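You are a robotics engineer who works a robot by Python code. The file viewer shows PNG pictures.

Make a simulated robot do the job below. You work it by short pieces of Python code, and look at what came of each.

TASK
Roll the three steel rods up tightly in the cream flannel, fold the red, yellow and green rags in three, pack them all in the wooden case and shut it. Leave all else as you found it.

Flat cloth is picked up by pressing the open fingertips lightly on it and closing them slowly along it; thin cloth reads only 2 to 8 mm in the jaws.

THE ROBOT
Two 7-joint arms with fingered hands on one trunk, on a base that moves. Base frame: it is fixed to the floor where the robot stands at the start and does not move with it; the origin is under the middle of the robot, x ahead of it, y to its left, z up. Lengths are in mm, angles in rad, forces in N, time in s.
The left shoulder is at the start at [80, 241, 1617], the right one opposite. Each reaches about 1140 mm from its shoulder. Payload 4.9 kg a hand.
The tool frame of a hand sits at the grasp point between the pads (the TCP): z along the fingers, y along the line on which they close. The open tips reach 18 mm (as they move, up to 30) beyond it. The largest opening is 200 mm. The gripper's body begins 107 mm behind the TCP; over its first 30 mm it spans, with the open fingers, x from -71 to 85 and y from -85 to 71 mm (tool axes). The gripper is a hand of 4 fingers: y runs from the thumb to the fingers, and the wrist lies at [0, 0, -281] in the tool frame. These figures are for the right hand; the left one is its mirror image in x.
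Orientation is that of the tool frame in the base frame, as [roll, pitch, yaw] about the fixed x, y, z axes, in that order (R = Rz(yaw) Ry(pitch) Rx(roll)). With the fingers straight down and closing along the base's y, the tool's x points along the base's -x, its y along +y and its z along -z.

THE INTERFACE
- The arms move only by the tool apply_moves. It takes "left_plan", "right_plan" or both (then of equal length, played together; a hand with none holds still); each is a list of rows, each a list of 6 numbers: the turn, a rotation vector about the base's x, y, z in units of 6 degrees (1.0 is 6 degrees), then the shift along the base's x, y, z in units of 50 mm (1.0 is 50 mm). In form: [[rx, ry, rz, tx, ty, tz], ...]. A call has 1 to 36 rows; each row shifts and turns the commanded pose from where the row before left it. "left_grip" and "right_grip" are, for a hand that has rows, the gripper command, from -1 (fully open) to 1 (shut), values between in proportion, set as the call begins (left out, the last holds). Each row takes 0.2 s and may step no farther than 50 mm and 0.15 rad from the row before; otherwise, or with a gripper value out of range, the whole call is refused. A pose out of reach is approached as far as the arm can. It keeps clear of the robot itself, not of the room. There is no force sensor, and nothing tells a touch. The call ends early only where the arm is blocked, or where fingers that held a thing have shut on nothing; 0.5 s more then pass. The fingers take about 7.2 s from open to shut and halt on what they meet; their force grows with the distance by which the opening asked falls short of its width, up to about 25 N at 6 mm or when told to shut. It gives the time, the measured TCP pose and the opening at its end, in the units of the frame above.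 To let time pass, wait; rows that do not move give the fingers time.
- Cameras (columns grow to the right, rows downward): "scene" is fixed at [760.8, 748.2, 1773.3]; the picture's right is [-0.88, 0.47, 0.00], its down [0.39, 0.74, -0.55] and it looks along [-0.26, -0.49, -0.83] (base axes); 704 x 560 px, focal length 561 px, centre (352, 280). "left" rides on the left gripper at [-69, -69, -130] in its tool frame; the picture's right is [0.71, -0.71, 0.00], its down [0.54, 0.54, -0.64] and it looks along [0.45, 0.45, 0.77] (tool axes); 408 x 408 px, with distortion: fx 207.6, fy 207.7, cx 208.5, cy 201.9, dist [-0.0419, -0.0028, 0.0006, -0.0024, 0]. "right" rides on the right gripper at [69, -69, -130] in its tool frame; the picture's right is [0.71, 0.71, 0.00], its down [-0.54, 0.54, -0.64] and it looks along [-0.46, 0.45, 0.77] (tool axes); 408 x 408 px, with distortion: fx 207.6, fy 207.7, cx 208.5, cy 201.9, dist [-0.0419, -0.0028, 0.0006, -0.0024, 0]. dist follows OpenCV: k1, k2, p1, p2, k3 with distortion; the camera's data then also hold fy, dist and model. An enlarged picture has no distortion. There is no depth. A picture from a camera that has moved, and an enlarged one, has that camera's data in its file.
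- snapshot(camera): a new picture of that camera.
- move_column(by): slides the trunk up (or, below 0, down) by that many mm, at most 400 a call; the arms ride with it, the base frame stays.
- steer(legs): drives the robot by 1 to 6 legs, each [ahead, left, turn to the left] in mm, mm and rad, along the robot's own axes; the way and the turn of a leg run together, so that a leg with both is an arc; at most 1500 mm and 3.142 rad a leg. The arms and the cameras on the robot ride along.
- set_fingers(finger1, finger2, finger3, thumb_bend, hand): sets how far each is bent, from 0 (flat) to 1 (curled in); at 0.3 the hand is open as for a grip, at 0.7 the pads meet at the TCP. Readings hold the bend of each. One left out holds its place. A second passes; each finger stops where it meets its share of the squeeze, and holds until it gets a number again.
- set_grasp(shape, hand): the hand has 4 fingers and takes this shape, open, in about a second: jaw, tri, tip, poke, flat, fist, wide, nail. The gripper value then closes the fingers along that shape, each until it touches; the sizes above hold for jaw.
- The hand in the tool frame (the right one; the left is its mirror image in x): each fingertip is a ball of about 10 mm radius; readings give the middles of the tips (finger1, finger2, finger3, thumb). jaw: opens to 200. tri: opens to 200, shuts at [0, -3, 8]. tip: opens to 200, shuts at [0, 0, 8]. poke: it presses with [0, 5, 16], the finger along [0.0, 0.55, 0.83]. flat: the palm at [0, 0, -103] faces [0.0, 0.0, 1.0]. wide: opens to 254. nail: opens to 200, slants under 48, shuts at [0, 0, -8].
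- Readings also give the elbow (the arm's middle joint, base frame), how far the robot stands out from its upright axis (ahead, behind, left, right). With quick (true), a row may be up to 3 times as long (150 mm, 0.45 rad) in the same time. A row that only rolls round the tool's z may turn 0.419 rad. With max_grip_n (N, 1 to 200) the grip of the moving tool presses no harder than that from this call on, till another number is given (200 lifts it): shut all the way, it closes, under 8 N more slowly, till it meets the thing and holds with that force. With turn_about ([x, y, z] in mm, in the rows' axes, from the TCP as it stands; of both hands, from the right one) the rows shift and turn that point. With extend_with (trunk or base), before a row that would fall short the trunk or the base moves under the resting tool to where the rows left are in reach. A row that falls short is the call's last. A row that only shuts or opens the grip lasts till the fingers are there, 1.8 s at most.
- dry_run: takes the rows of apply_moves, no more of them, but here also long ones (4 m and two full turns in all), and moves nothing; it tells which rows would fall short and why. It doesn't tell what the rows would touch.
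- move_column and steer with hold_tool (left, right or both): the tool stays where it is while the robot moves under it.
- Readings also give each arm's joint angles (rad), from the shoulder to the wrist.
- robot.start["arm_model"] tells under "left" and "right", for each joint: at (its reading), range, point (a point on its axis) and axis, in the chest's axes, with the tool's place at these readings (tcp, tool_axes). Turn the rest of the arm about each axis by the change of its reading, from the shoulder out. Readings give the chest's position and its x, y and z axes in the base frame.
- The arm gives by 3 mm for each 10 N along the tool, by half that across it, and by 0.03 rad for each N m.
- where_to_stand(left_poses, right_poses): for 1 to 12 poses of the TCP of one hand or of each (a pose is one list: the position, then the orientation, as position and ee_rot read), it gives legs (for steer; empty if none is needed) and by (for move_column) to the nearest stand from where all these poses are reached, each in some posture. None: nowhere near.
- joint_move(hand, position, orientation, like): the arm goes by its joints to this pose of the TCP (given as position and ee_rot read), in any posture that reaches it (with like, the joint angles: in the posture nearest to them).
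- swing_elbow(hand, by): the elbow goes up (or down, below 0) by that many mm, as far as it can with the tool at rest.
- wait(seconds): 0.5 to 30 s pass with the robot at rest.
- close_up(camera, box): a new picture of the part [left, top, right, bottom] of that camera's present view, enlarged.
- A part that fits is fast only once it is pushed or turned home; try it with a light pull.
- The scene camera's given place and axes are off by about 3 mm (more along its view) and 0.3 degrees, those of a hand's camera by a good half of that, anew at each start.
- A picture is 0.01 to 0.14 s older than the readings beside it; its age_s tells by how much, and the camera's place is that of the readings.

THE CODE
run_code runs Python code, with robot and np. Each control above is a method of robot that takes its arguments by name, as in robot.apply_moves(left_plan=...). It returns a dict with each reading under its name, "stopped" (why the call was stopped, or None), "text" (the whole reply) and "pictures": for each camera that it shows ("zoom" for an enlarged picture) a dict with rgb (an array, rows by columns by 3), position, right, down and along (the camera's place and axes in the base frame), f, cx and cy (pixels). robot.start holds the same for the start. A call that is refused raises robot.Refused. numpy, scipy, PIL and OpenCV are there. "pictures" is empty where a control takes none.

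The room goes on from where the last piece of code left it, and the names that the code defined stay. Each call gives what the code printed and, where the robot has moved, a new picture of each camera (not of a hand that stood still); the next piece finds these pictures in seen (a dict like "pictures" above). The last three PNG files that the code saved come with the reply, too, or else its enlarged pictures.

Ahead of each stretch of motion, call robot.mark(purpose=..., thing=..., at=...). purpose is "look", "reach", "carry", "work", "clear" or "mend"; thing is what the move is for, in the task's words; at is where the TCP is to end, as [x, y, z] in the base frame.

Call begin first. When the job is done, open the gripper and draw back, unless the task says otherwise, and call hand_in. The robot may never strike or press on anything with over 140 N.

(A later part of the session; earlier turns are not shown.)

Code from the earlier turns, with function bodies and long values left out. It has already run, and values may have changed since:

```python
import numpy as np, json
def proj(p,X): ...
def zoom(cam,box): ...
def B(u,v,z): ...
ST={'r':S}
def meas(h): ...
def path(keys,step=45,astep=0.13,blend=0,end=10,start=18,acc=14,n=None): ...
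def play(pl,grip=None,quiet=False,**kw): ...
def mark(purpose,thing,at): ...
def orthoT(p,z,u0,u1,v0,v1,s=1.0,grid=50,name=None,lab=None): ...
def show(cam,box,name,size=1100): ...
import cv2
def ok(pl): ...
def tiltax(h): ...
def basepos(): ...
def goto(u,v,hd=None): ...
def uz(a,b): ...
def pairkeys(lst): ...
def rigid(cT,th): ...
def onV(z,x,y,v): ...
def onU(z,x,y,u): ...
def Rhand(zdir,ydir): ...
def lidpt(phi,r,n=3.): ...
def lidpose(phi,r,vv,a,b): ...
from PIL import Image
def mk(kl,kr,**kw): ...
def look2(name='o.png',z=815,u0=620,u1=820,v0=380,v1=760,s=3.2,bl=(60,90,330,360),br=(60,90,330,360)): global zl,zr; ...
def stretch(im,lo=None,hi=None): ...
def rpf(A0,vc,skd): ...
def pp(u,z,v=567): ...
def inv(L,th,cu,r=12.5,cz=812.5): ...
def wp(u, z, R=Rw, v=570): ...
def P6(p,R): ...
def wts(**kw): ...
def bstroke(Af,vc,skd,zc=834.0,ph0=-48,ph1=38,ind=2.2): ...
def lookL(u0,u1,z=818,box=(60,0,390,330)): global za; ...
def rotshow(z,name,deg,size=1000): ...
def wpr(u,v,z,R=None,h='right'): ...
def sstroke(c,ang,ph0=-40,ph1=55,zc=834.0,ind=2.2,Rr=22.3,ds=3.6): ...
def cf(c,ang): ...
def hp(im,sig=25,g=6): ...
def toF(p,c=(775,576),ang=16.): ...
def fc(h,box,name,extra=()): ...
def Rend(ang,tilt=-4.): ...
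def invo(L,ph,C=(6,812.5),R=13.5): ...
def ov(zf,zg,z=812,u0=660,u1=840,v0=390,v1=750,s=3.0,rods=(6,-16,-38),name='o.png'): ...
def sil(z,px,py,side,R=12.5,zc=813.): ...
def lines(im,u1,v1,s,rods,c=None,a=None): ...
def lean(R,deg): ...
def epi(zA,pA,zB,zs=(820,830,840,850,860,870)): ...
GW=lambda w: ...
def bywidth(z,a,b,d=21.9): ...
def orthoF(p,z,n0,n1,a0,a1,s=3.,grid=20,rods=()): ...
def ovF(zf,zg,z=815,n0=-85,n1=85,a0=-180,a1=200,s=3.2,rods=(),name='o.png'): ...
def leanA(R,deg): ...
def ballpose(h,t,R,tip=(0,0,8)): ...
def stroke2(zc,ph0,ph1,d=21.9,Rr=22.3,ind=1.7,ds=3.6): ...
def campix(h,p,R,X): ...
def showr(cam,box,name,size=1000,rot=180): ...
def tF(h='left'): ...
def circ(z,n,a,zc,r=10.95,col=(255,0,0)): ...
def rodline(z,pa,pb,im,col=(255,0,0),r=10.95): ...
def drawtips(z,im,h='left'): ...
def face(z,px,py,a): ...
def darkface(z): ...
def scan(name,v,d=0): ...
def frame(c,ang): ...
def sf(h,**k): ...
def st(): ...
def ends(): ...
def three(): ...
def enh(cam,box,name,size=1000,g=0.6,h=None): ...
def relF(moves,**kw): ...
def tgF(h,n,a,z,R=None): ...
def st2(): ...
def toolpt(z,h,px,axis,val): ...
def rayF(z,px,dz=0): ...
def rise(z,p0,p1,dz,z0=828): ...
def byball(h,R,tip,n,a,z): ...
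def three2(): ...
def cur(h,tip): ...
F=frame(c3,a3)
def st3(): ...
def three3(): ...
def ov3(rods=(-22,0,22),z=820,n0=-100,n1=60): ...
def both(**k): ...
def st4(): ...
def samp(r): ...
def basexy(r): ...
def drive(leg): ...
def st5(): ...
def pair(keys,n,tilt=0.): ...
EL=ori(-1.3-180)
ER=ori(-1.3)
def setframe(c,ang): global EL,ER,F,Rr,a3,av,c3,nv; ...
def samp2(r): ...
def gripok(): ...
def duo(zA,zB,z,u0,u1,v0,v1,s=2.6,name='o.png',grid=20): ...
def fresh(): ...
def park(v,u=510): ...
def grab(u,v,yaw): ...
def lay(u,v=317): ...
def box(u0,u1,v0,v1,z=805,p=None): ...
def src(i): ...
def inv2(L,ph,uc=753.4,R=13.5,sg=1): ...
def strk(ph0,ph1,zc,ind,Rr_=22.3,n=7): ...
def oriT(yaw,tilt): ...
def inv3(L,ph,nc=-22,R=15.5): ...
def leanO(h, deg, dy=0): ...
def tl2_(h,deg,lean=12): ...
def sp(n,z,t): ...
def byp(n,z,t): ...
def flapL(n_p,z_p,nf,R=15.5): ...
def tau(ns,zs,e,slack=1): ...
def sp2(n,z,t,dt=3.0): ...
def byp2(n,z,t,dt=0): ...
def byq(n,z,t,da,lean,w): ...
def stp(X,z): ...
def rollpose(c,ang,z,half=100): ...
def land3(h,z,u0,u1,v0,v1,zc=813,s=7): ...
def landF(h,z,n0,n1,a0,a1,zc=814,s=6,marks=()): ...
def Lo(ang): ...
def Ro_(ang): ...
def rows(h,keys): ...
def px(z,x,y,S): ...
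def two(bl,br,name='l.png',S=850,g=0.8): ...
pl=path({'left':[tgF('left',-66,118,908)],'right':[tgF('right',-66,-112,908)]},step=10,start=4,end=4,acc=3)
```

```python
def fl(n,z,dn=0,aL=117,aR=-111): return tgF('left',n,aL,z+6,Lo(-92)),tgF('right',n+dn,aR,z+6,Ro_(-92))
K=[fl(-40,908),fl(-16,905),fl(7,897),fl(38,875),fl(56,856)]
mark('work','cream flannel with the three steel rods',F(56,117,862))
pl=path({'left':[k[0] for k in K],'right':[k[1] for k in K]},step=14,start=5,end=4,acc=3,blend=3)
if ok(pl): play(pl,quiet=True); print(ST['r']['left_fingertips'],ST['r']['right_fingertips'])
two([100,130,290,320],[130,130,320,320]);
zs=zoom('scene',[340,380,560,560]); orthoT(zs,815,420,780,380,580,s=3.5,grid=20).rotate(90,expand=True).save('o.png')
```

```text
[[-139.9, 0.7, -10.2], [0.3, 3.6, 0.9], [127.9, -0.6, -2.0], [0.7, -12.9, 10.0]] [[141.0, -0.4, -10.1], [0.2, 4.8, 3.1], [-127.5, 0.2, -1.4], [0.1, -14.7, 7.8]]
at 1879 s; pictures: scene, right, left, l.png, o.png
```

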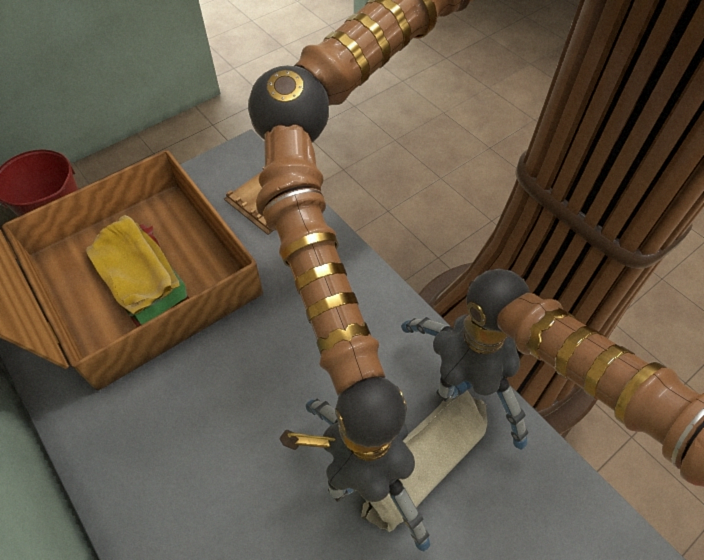

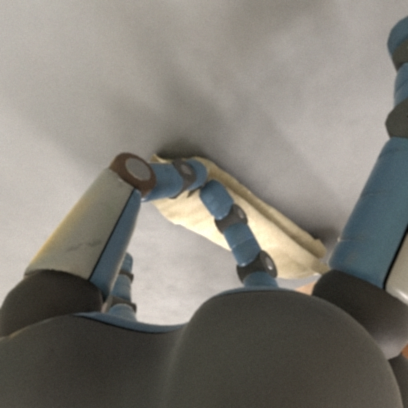

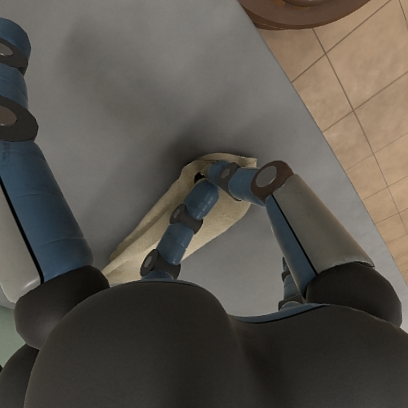

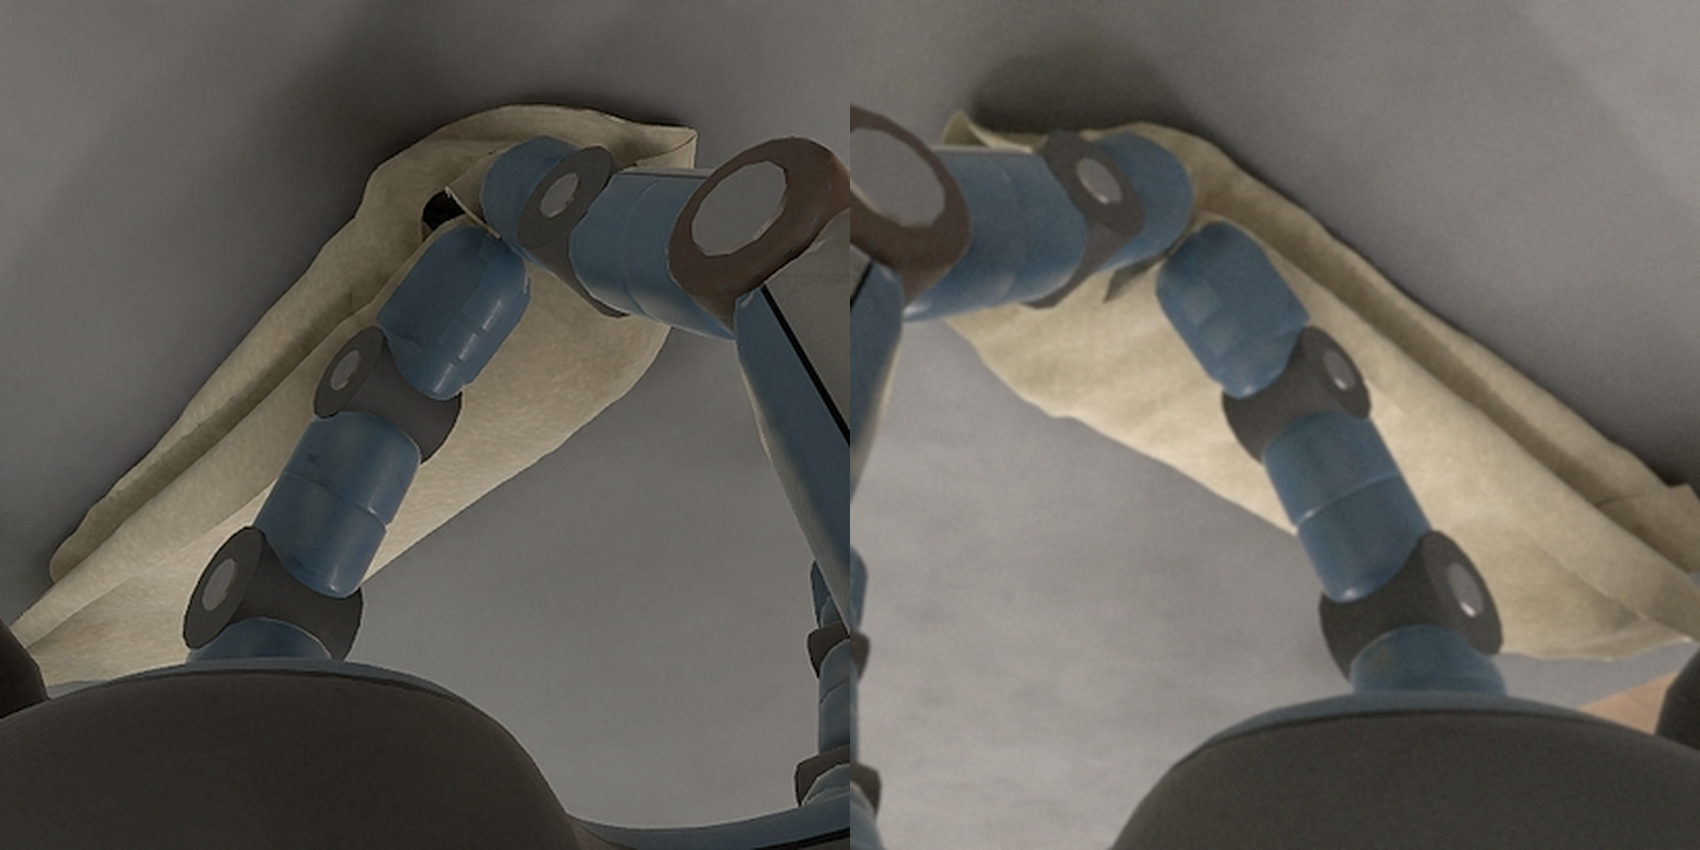

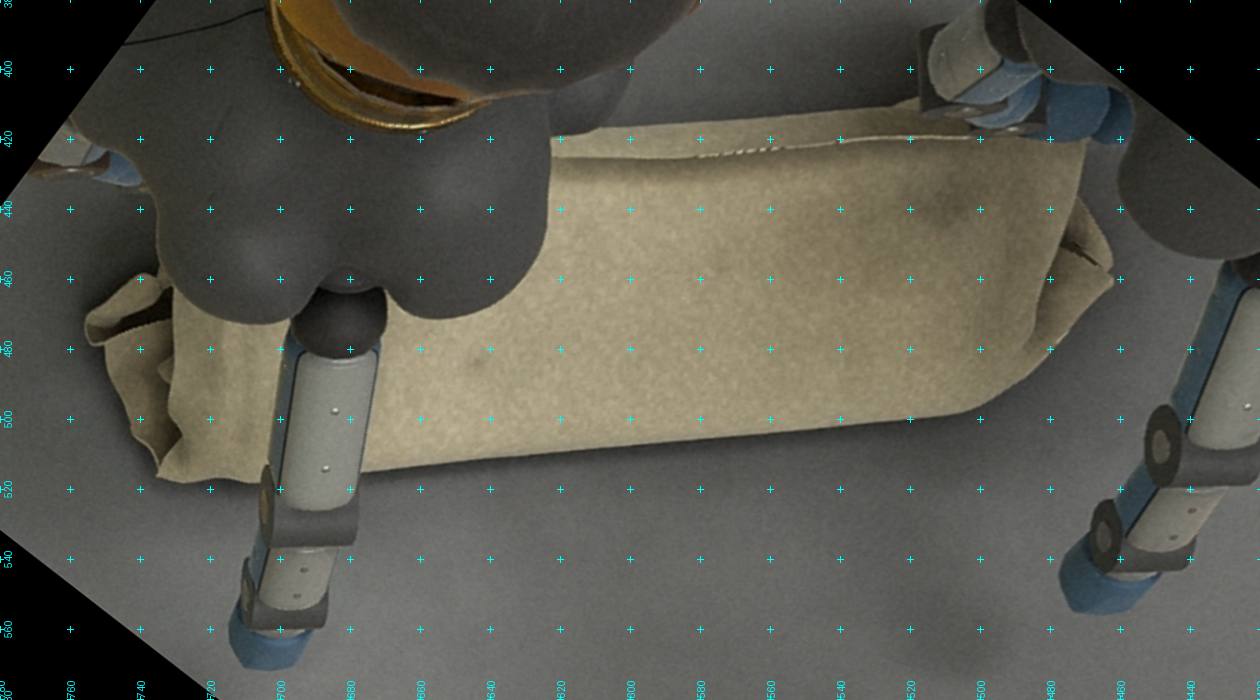

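```python
zl=zoom('left',[80,130,290,340]); zr=zoom('right',[130,130,340,340])
Image.fromarray(np.hstack([landF('left',zl,-40,80,0,160,zc=813,s=5),landF('right',zr,-40,80,-170,0,zc=813,s=5)])).save('o.png')
```

```text
cam n,a,z [123. 187.] 992
cam n,a,z [ 129. -175.] 993
at 1879 s; pictures: o.png
```

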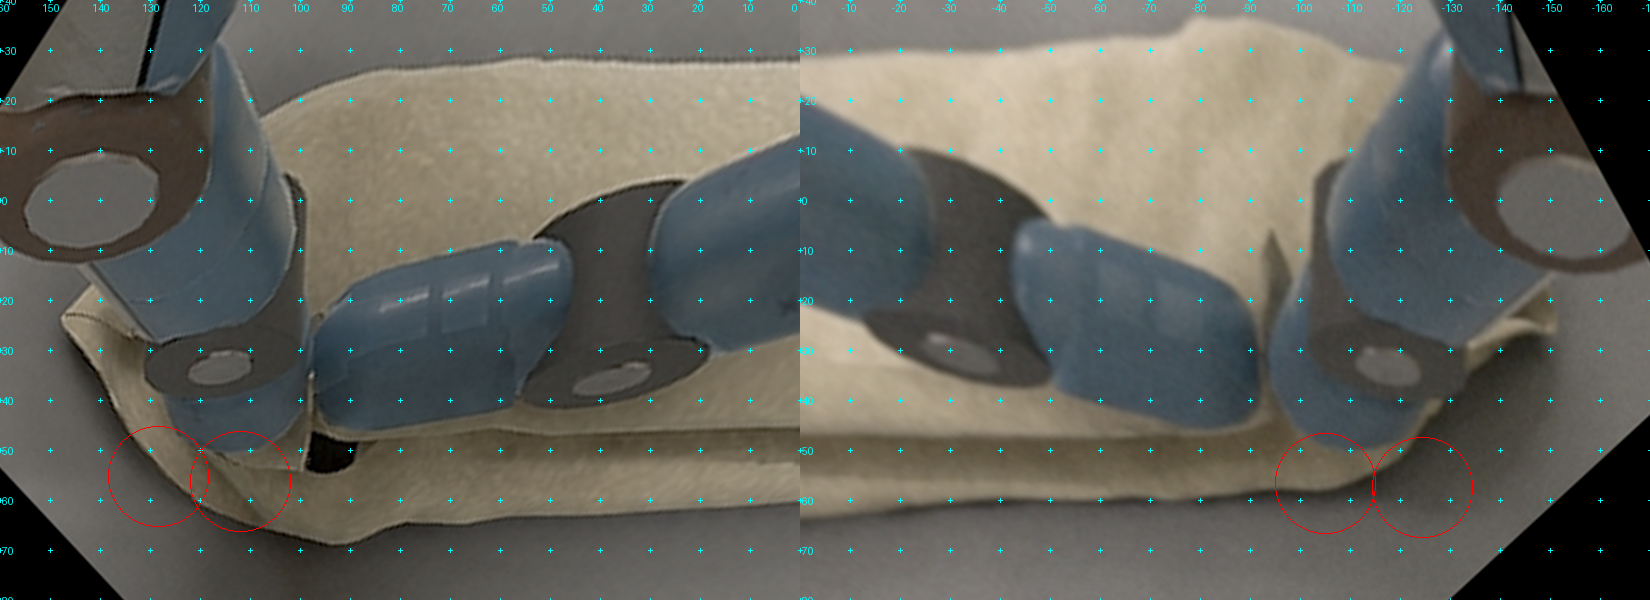

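```python
K=[fl(72,843,1),fl(88,832,2),fl(95,824,2)]
mark('work','cream flannel with the three steel rods',F(92,117,820))
pl=path({'left':[k[0] for k in K],'right':[k[1] for k in K]},step=7,start=4,end=3,acc=2,blend=3)
if ok(pl): play(pl,quiet=True); print(ST['r']['left_fingertips'],ST['r']['right_fingertips'])
zl=zoom('left',[80,130,290,340]); zr=zoom('right',[130,130,340,340])
Image.fromarray(np.hstack([landF('left',zl,-30,115,0,160,zc=813,s=5),landF('right',zr,-30,115,-170,0,zc=813,s=5)])).save('l.png')
def sF(n0=-60,n1=120,a0=-180,a1=180,zc=815,s=4,name='o.png',h=None):
    P=proj(seen['scene'],np.array([B(*F(n,a,zc)) for n in (n0,n1) for a in (a0,a1)]))
    box=[max(0,int(P[:,0].min())-3),max(0,int(P[:,1].min())-3),min(704,int(P[:,0].max())+3),min(560,int(P[:,1].max())+3)]
    zs=zoom('scene',box); Image.fromarray(landF(h,zs,n0,n1,a0,a1,zc=zc,s=s)).save(name); return zs
sF(-40,120);
```

```text
[[-139.9, 0.7, -10.2], [0.3, 3.6, 0.9], [127.9, -0.6, -2.0], [0.7, -12.9, 10.0]] [[141.0, -0.4, -10.1], [0.2, 4.8, 3.1], [-127.5, 0.2, -1.4], [0.1, -14.7, 7.8]]
cam n,a,z [162. 187.] 959
cam n,a,z [ 170. -176.] 961
cam n,a,z [-106. -284.] 1773
at 1881 s; pictures: scene, right, left, l.png, o.png
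```

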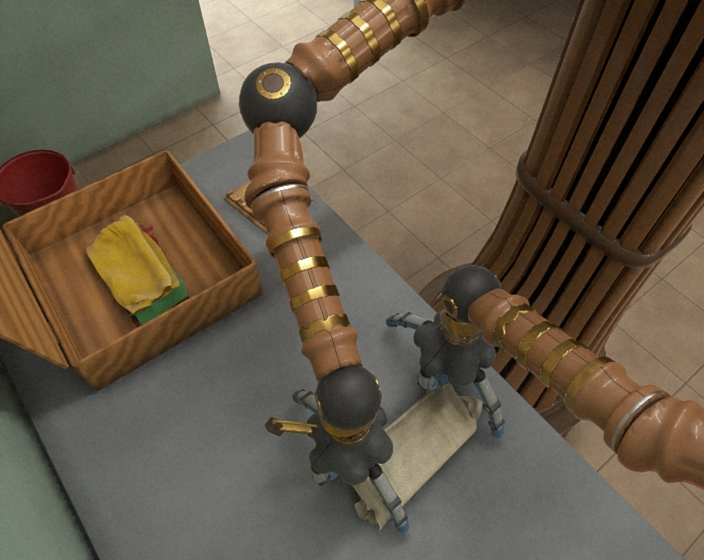

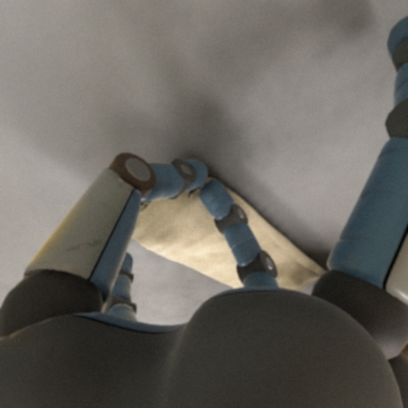

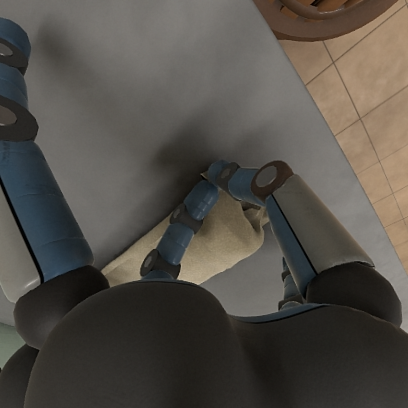

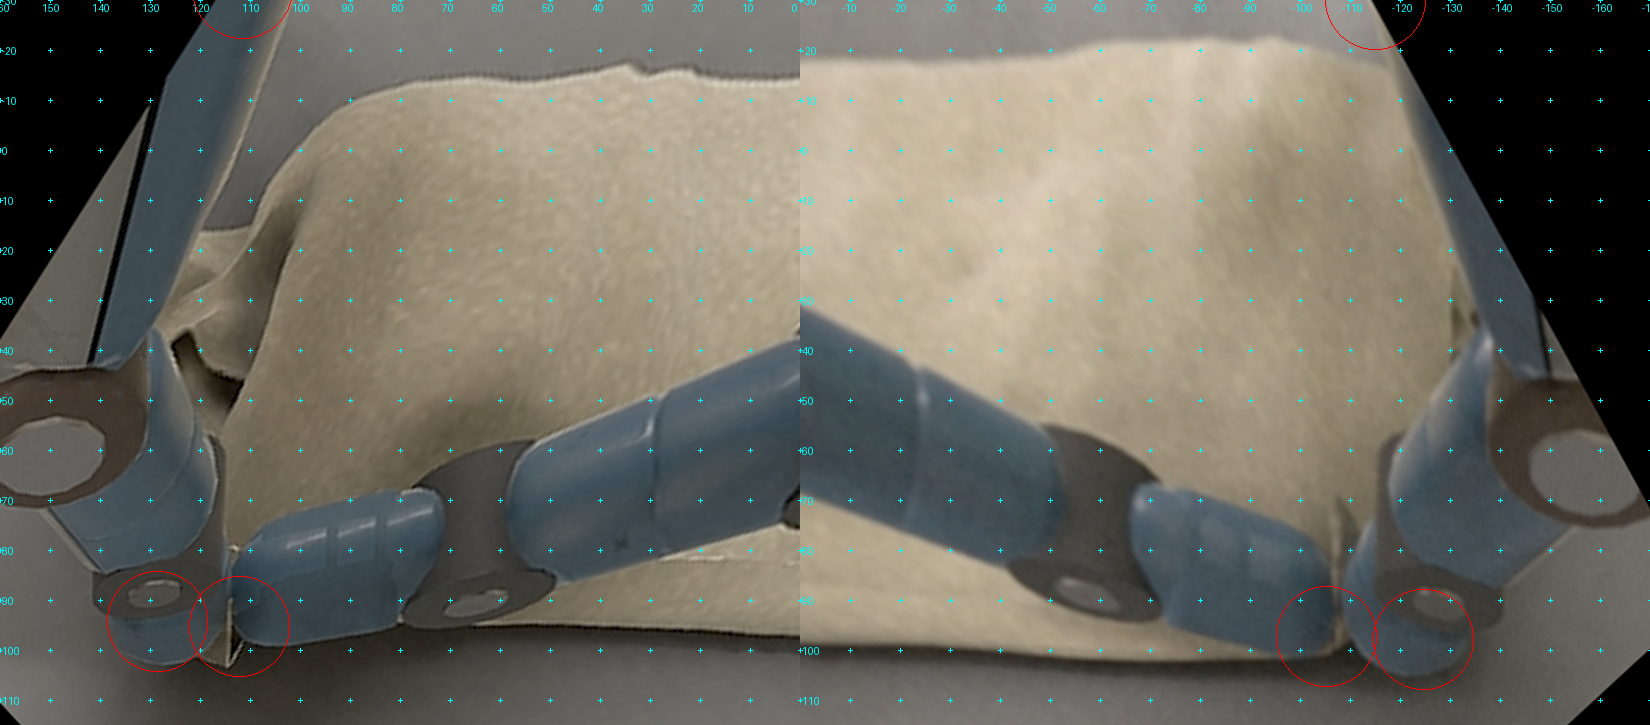

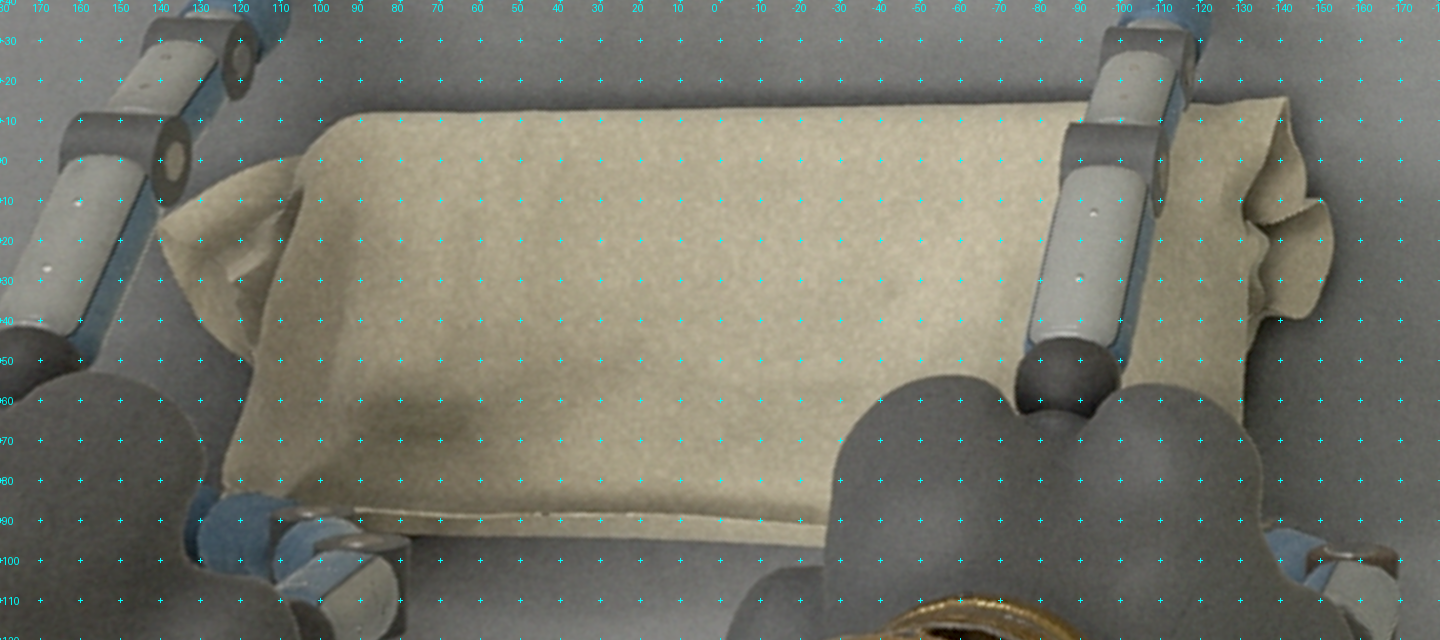

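```python
K=[fl(94,816,2),fl(88,813.5,2),fl(80,813.5,2)]
pl=path({'left':[k[0] for k in K],'right':[k[1] for k in K]},step=6,start=4,end=3,acc=2,blend=2)
if ok(pl): play(pl,quiet=True); print(tF('left'),tF('right'))
zl=zoom('left',[80,130,290,340]); zr=zoom('right',[130,130,340,340])
Image.fromarray(np.hstack([landF('left',zl,-30,115,0,160,zc=813,s=5),landF('right',zr,-30,115,-170,0,zc=813,s=5)])).save('l.png')
sF(-40,120);
```

```text
[[222.0, 120.6, 832.1], [82.4, 111.4, 820.7], [-45.6, 112.4, 822.8], [81.8, 127.7, 811.3]] [[224.1, -104.9, 830.2], [83.2, -105.7, 817.3], [-44.2, -115.7, 822.1], [83.9, -125.2, 812.6]]
cam n,a,z [148. 188.] 952
cam n,a,z [ 156. -176.] 951
cam n,a,z [-106. -284.] 1773
at 1883 s; pictures: scene, right, left, l.png, o.png
```

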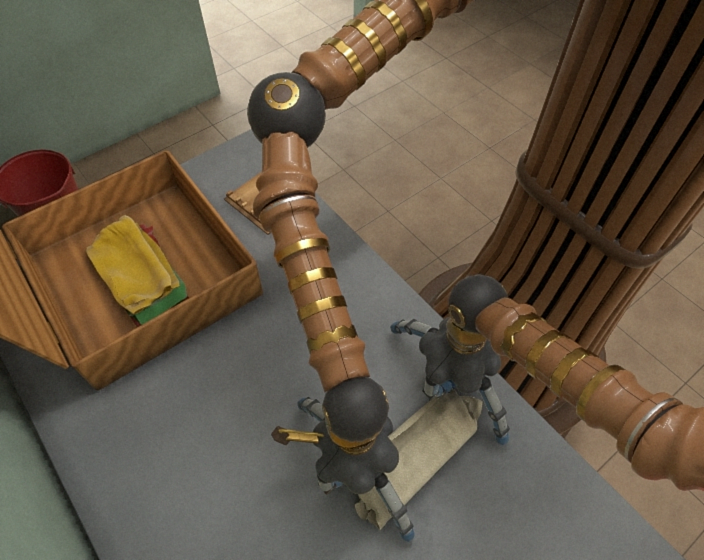

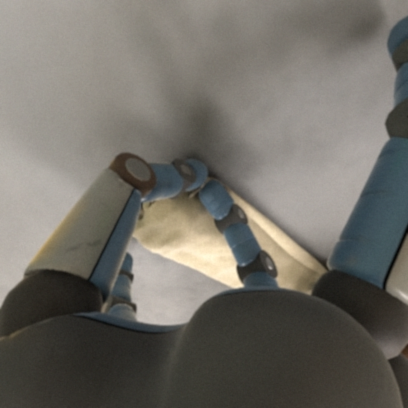

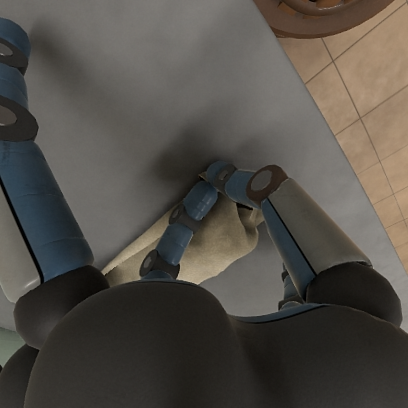

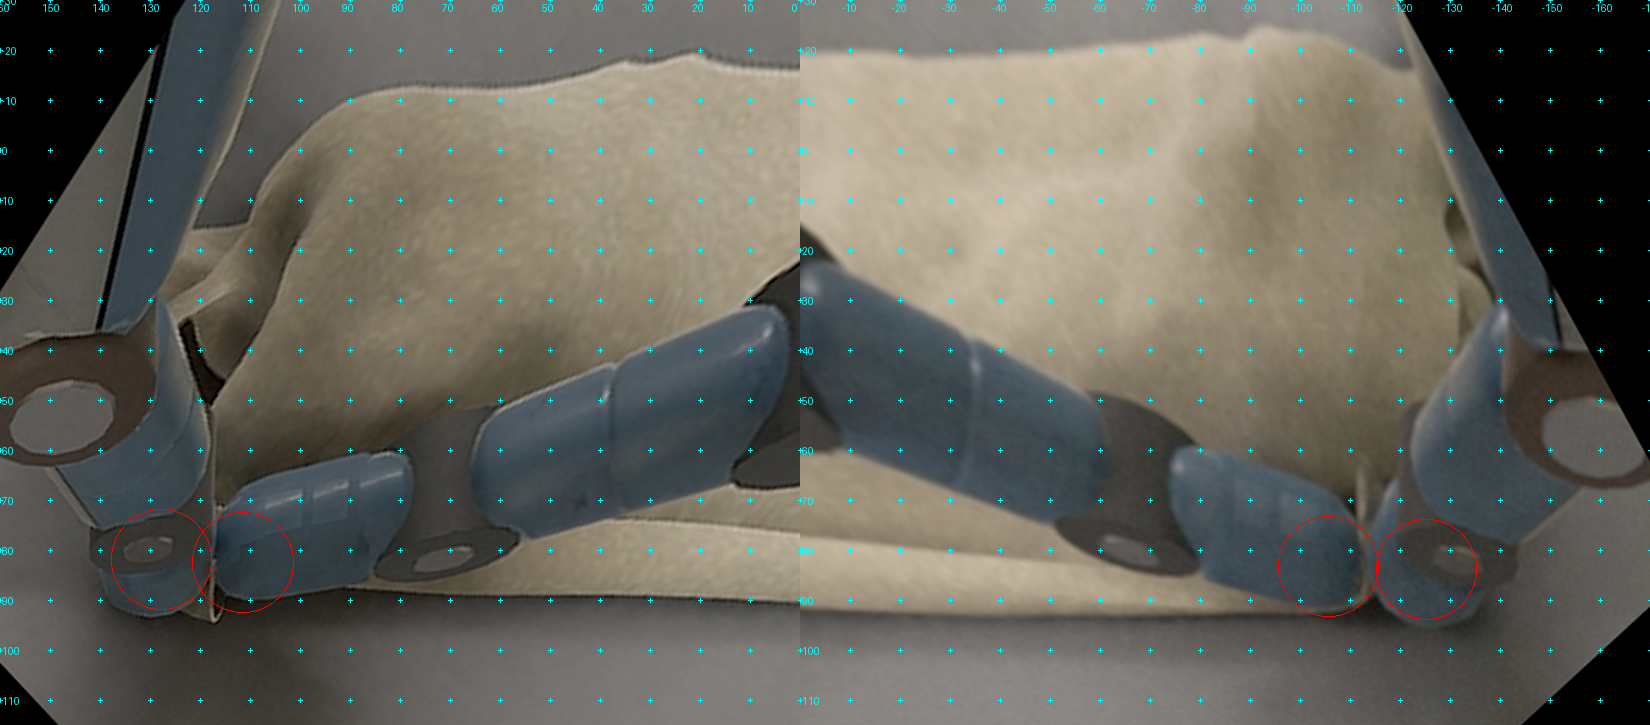

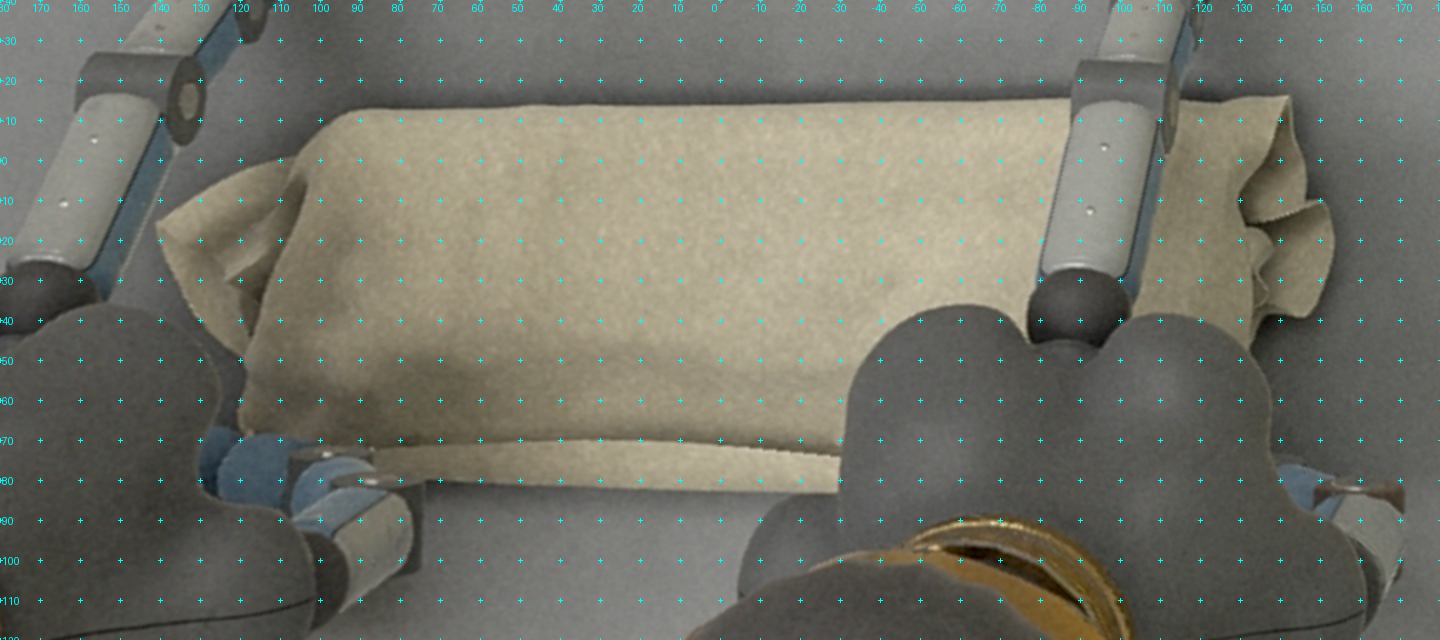

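```python
GEO=[(ST['r']['left_bend'],ST['r']['left_fingertips'],zoom('left',[0,0,408,408]),meas('left'))]
mark('clear','cream flannel',F(100,117,870))
both(finger2=0.655,thumb_bend=0.64); ST['r']=robot.wait(seconds=0.5)
pl=path({'left':[tgF('left',88,118,826),tgF('left',100,118,836),tgF('left',95,112,880)],'right':[tgF('right',90,-112,826),tgF('right',102,-112,836),tgF('right',95,-110,880)]},step=14,start=5,end=6,acc=4,blend=4)
if ok(pl): play(pl,quiet=True); fresh()
zl=zoom('left',[80,100,290,310]); zr=zoom('right',[130,100,340,310])
Image.fromarray(np.hstack([landF('left',zl,-30,115,0,160,zc=813,s=5),landF('right',zr,-30,115,-170,0,zc=813,s=5)])).save('l.png')
sF(-40,120);
```

```text
cam n,a,z [162. 183.] 1010
cam n,a,z [ 168. -175.] 1010
cam n,a,z [-106. -284.] 1773
at 1889 s; pictures: scene, right, left, l.png, o.png
```

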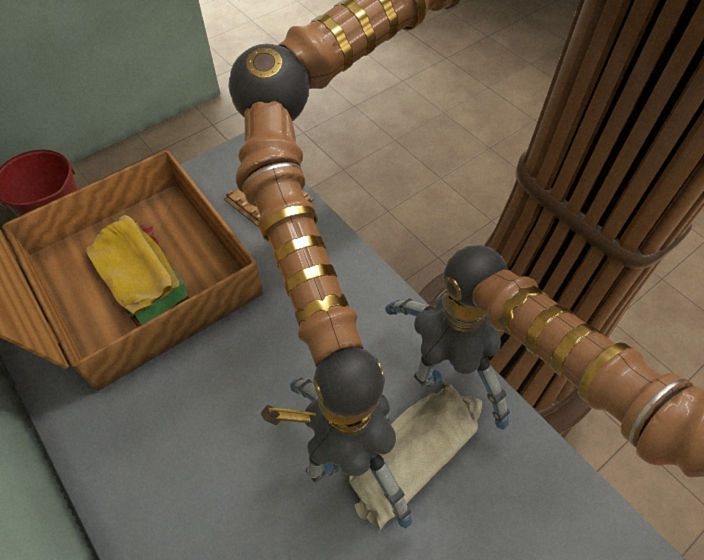

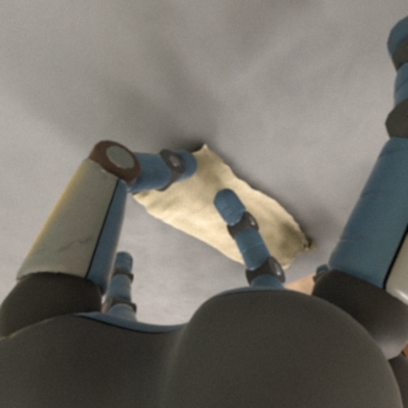

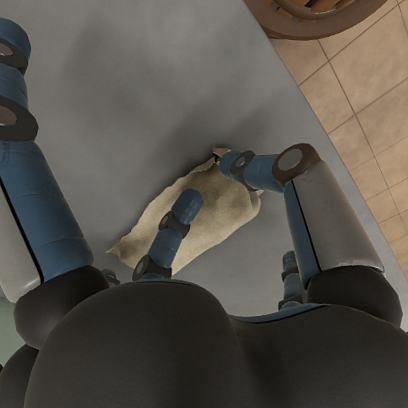

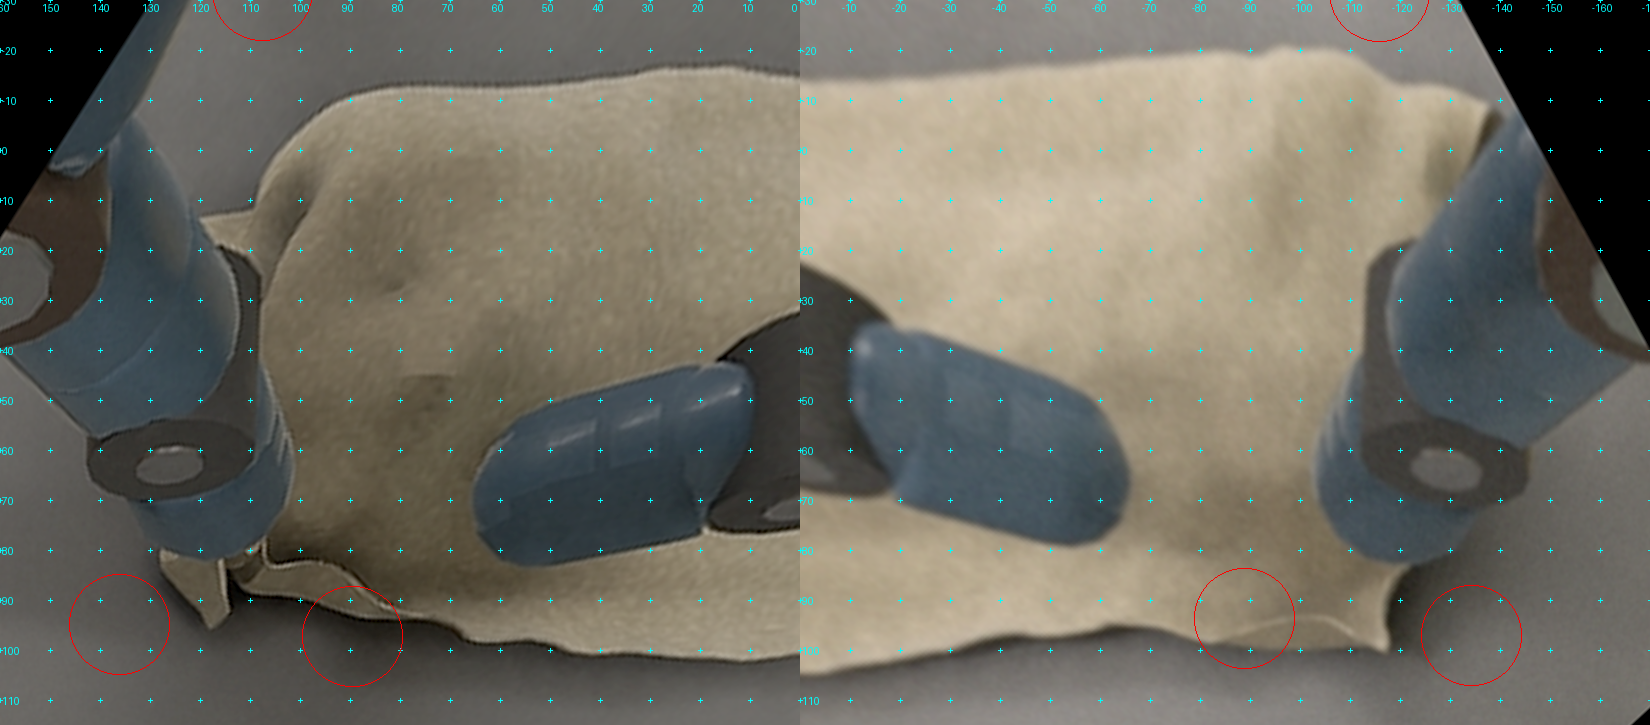

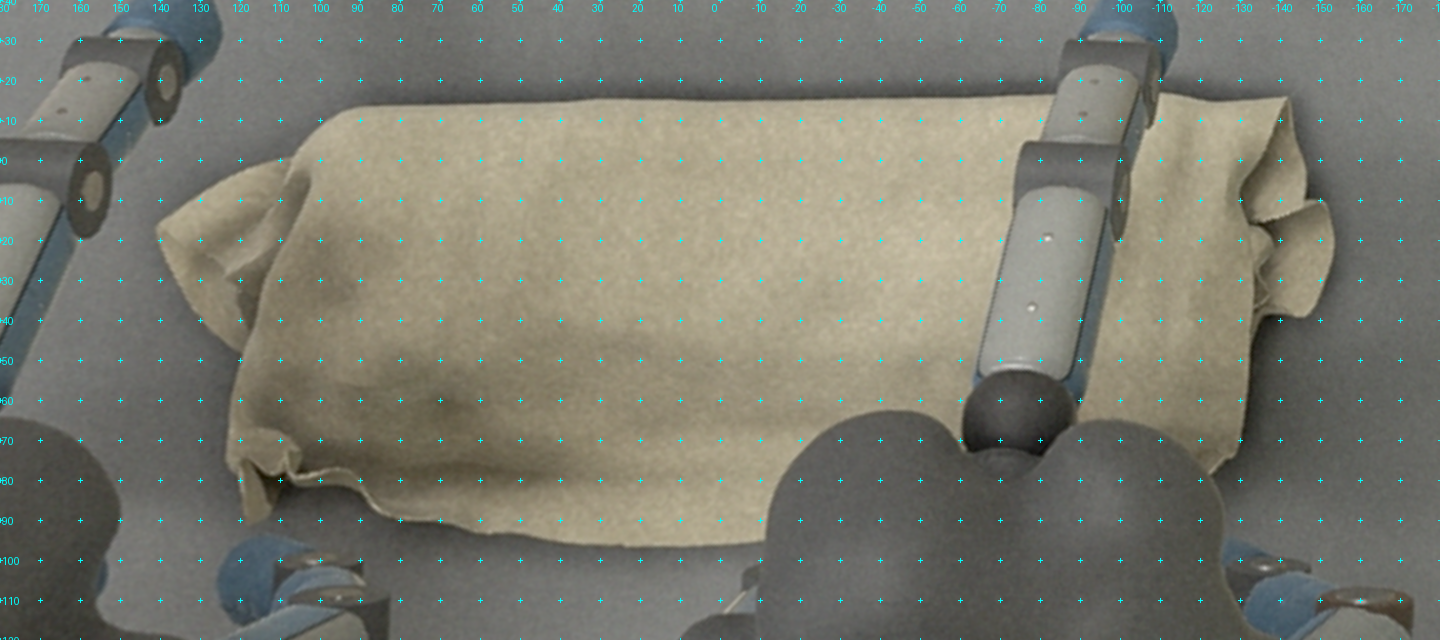

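```python
def lray(x,y):
    K=np.array([[207.6,0,208.5],[0,207.7,201.9],[0,0,1]]); D=np.array([-0.0419,-0.0028,0.0006,-0.0024,0])
    p=cv2.undistortPoints(np.array([[[x,y]]],float),K,D)[0,0]
    L=robot.snapshot(camera='left')['pictures']['left'] if False else seen['left']
    pT,R=meas('left'); o=R.inv().apply(np.array(L['position'])-pT)
    d=R.inv().apply(np.array(L['right'])*p[0]+np.array(L['down'])*p[1]+np.array(L['along']))
    return o,d
def onpl(x,y,ax,val):
    o,d=lray(x,y); return (o+d*(val-o[ax])/d[ax]).round(1)
for w in (-10,-12):
    print('w',w)
    print('f1 0.5 mid',onpl(76,135,1,w),'dist',onpl(126,118.5,1,w))
    print('th 0.56 mid',onpl(322.5,141.5,0,w),'dist',onpl(263.5,144,0,w))
    print('f2 1.0 mid',onpl(159,256.5,0,w),'dist',onpl(201.5,221.5,0,w))
    print('th 0.64 mid',onpl(293,159,0,w),'dist',onpl(241,163,0,w))
    print('th 0.69 mid',onpl(262,180,0,w),'dist',onpl(222,171,0,w))
Image.fromarray(seen['left']['rgb']).resize((1224,1224),Image.LANCZOS).save('l.png')
print(ST['r']['left_fingertips'])
```

```text
w -10
f1 0.5 mid [-83.6 -10.  -52.3] dist [-74.7 -10.  -13.9]
th 0.56 mid [-10.  -77.6 -48.2] dist [-10.  -55.1 -16.2]
f2 1.0 mid [-10.   36.8 -48.1] dist [-10.   -3.9 -43.7]
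th 0.64 mid [-10.  -64.1 -46. ] dist [-10.  -38.  -17.2]
th 0.69 mid [-10.  -47.  -45.2] dist [-10.  -22.6  -8.9]
w -12
f1 0.5 mid [-83.1 -12.  -55. ] dist [-74.5 -12.  -17.9]
th 0.56 mid [-12.  -77.3 -51. ] dist [-12.  -55.6 -20.1]
f2 1.0 mid [-12.   33.2 -50.9] dist [-12.   -6.1 -46.7]
th 0.64 mid [-12.  -64.2 -48.9] dist [-12. -39. -21.]
th 0.69 mid [-12.  -47.7 -48.1] dist [-12.  -24.2 -13. ]
[[-139.9, 0.7, -10.2], [-0.6, 22.1, 7.0], [127.9, -0.6, -2.0], [0.1, -24.6, 9.7]]
at 1889 s; pictures: l.png
```

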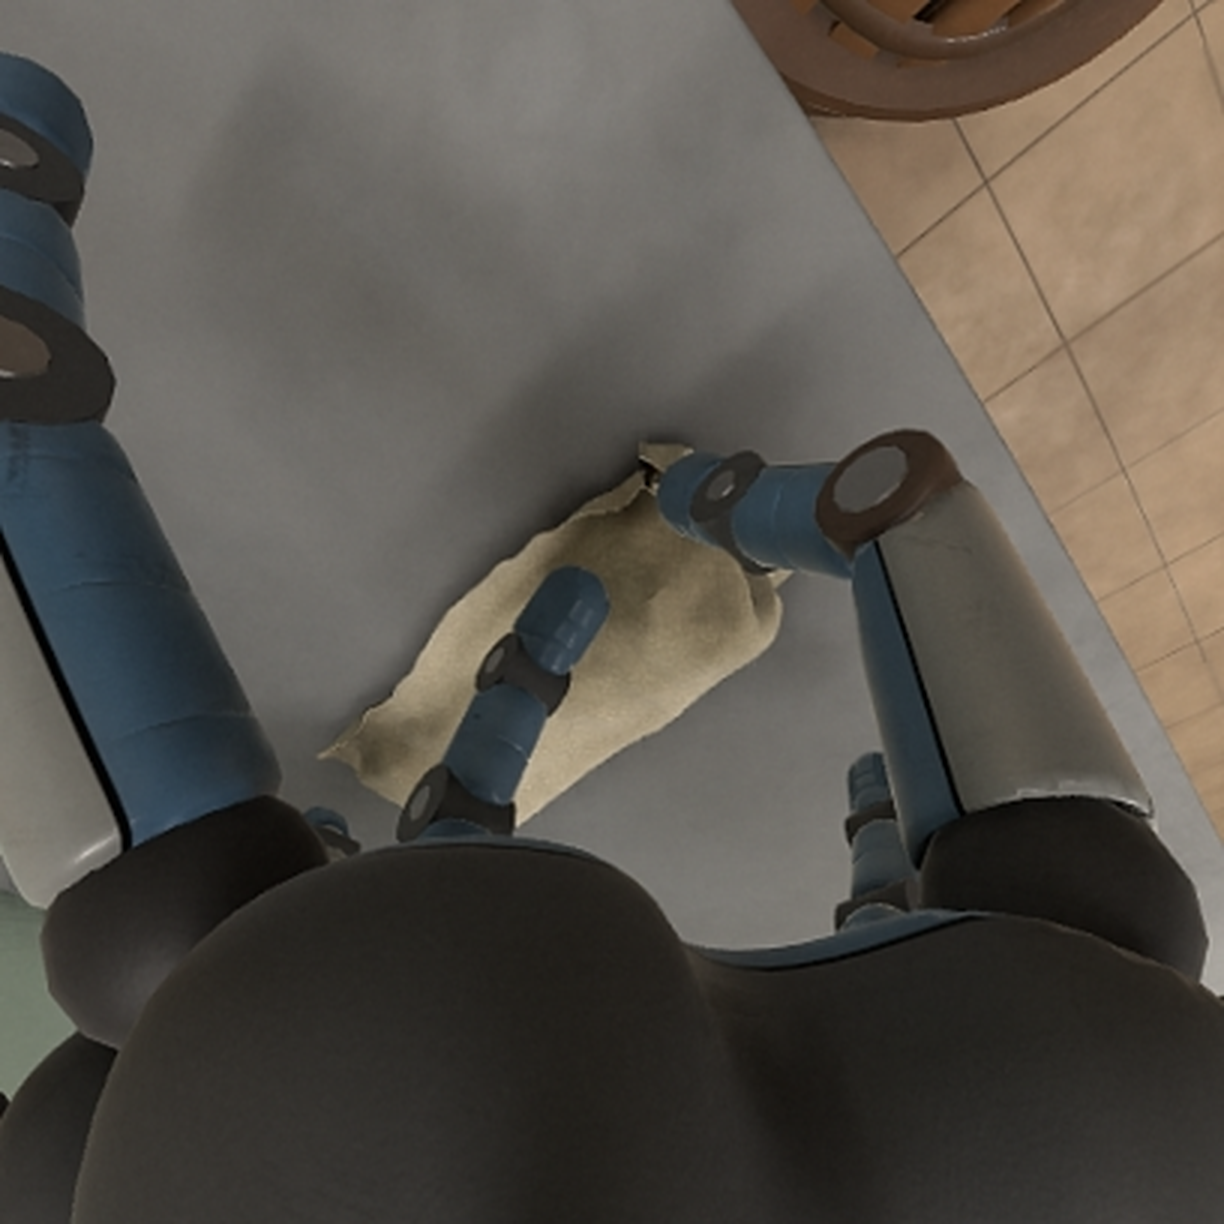

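```python
c=F(23,-4,0); setframe((c[0],c[1]),-94.2); print(c)
mark('reach','flannel roll with the three steel rods',F(0,72,822))
robot.set_fingers(hand='right',finger1=0.485,finger3=0.49,thumb_bend=0.30)
ST['r']=robot.set_fingers(hand='left',finger1=0.485,finger3=0.49,thumb_bend=0.36)
robot.set_fingers(hand='right',finger2=1.0); ST['r']=robot.set_fingers(hand='left',finger2=1.0)
pl=path({'left':[tgF('left',30,90,882,EL),tgF('left',0,73,862,EL)],'right':[tgF('right',30,-90,882,ER),tgF('right',0,-74,862,ER)]},step=12,start=5,end=4,acc=3,blend=8)
if ok(pl): play(pl,max_grip_n=12); fresh()
print(ST['r']['left_fingertips'],ST['r']['right_fingertips'])
zl=zoom('left',[60,70,300,310]); zr=zoom('right',[110,70,350,310])
Image.fromarray(np.hstack([landF('left',zl,-80,90,0,160,zc=813,s=5),landF('right',zr,-80,90,-170,0,zc=813,s=5)])).save('l.png')
```

```text
(np.float64(608.6737364428333), np.float64(456.35471981234804), 0)
left t=1896.5 T [535.3 450.9 862.1] err [-1.  -0.8  0.5] rot err 0.3 w 103.3 fingers bend [0.48, 0.97, 0.49, 0.37] q [0.836, 1.56, -2.114, 2.218, 1.208, -1.152, 1.538]
right t=1896.5 T [683.  462.2 862.3] err [-0.2 -0.3  0.3] rot err 0.2 w 119.1 fingers bend [0.48, 1.0, 0.49, 0.31] q [-0.035, 1.393, -1.812, 1.306, 1.454, -1.293, -1.838]
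[[-64.6, 0.1, 8.0], [0.2, -26.8, -48.9], [62.7, 0.7, 8.6], [0.8, -99.2, 8.2]] [[64.9, -0.2, 7.7], [0.8, -25.5, -56.6], [-61.7, 0.6, 7.4], [0.1, -117.9, 6.0]]
cam n,a,z [ 69. 142.] 992
cam n,a,z [  69. -143.] 993
at 1897 s; pictures: scene, right, left, l.png
```

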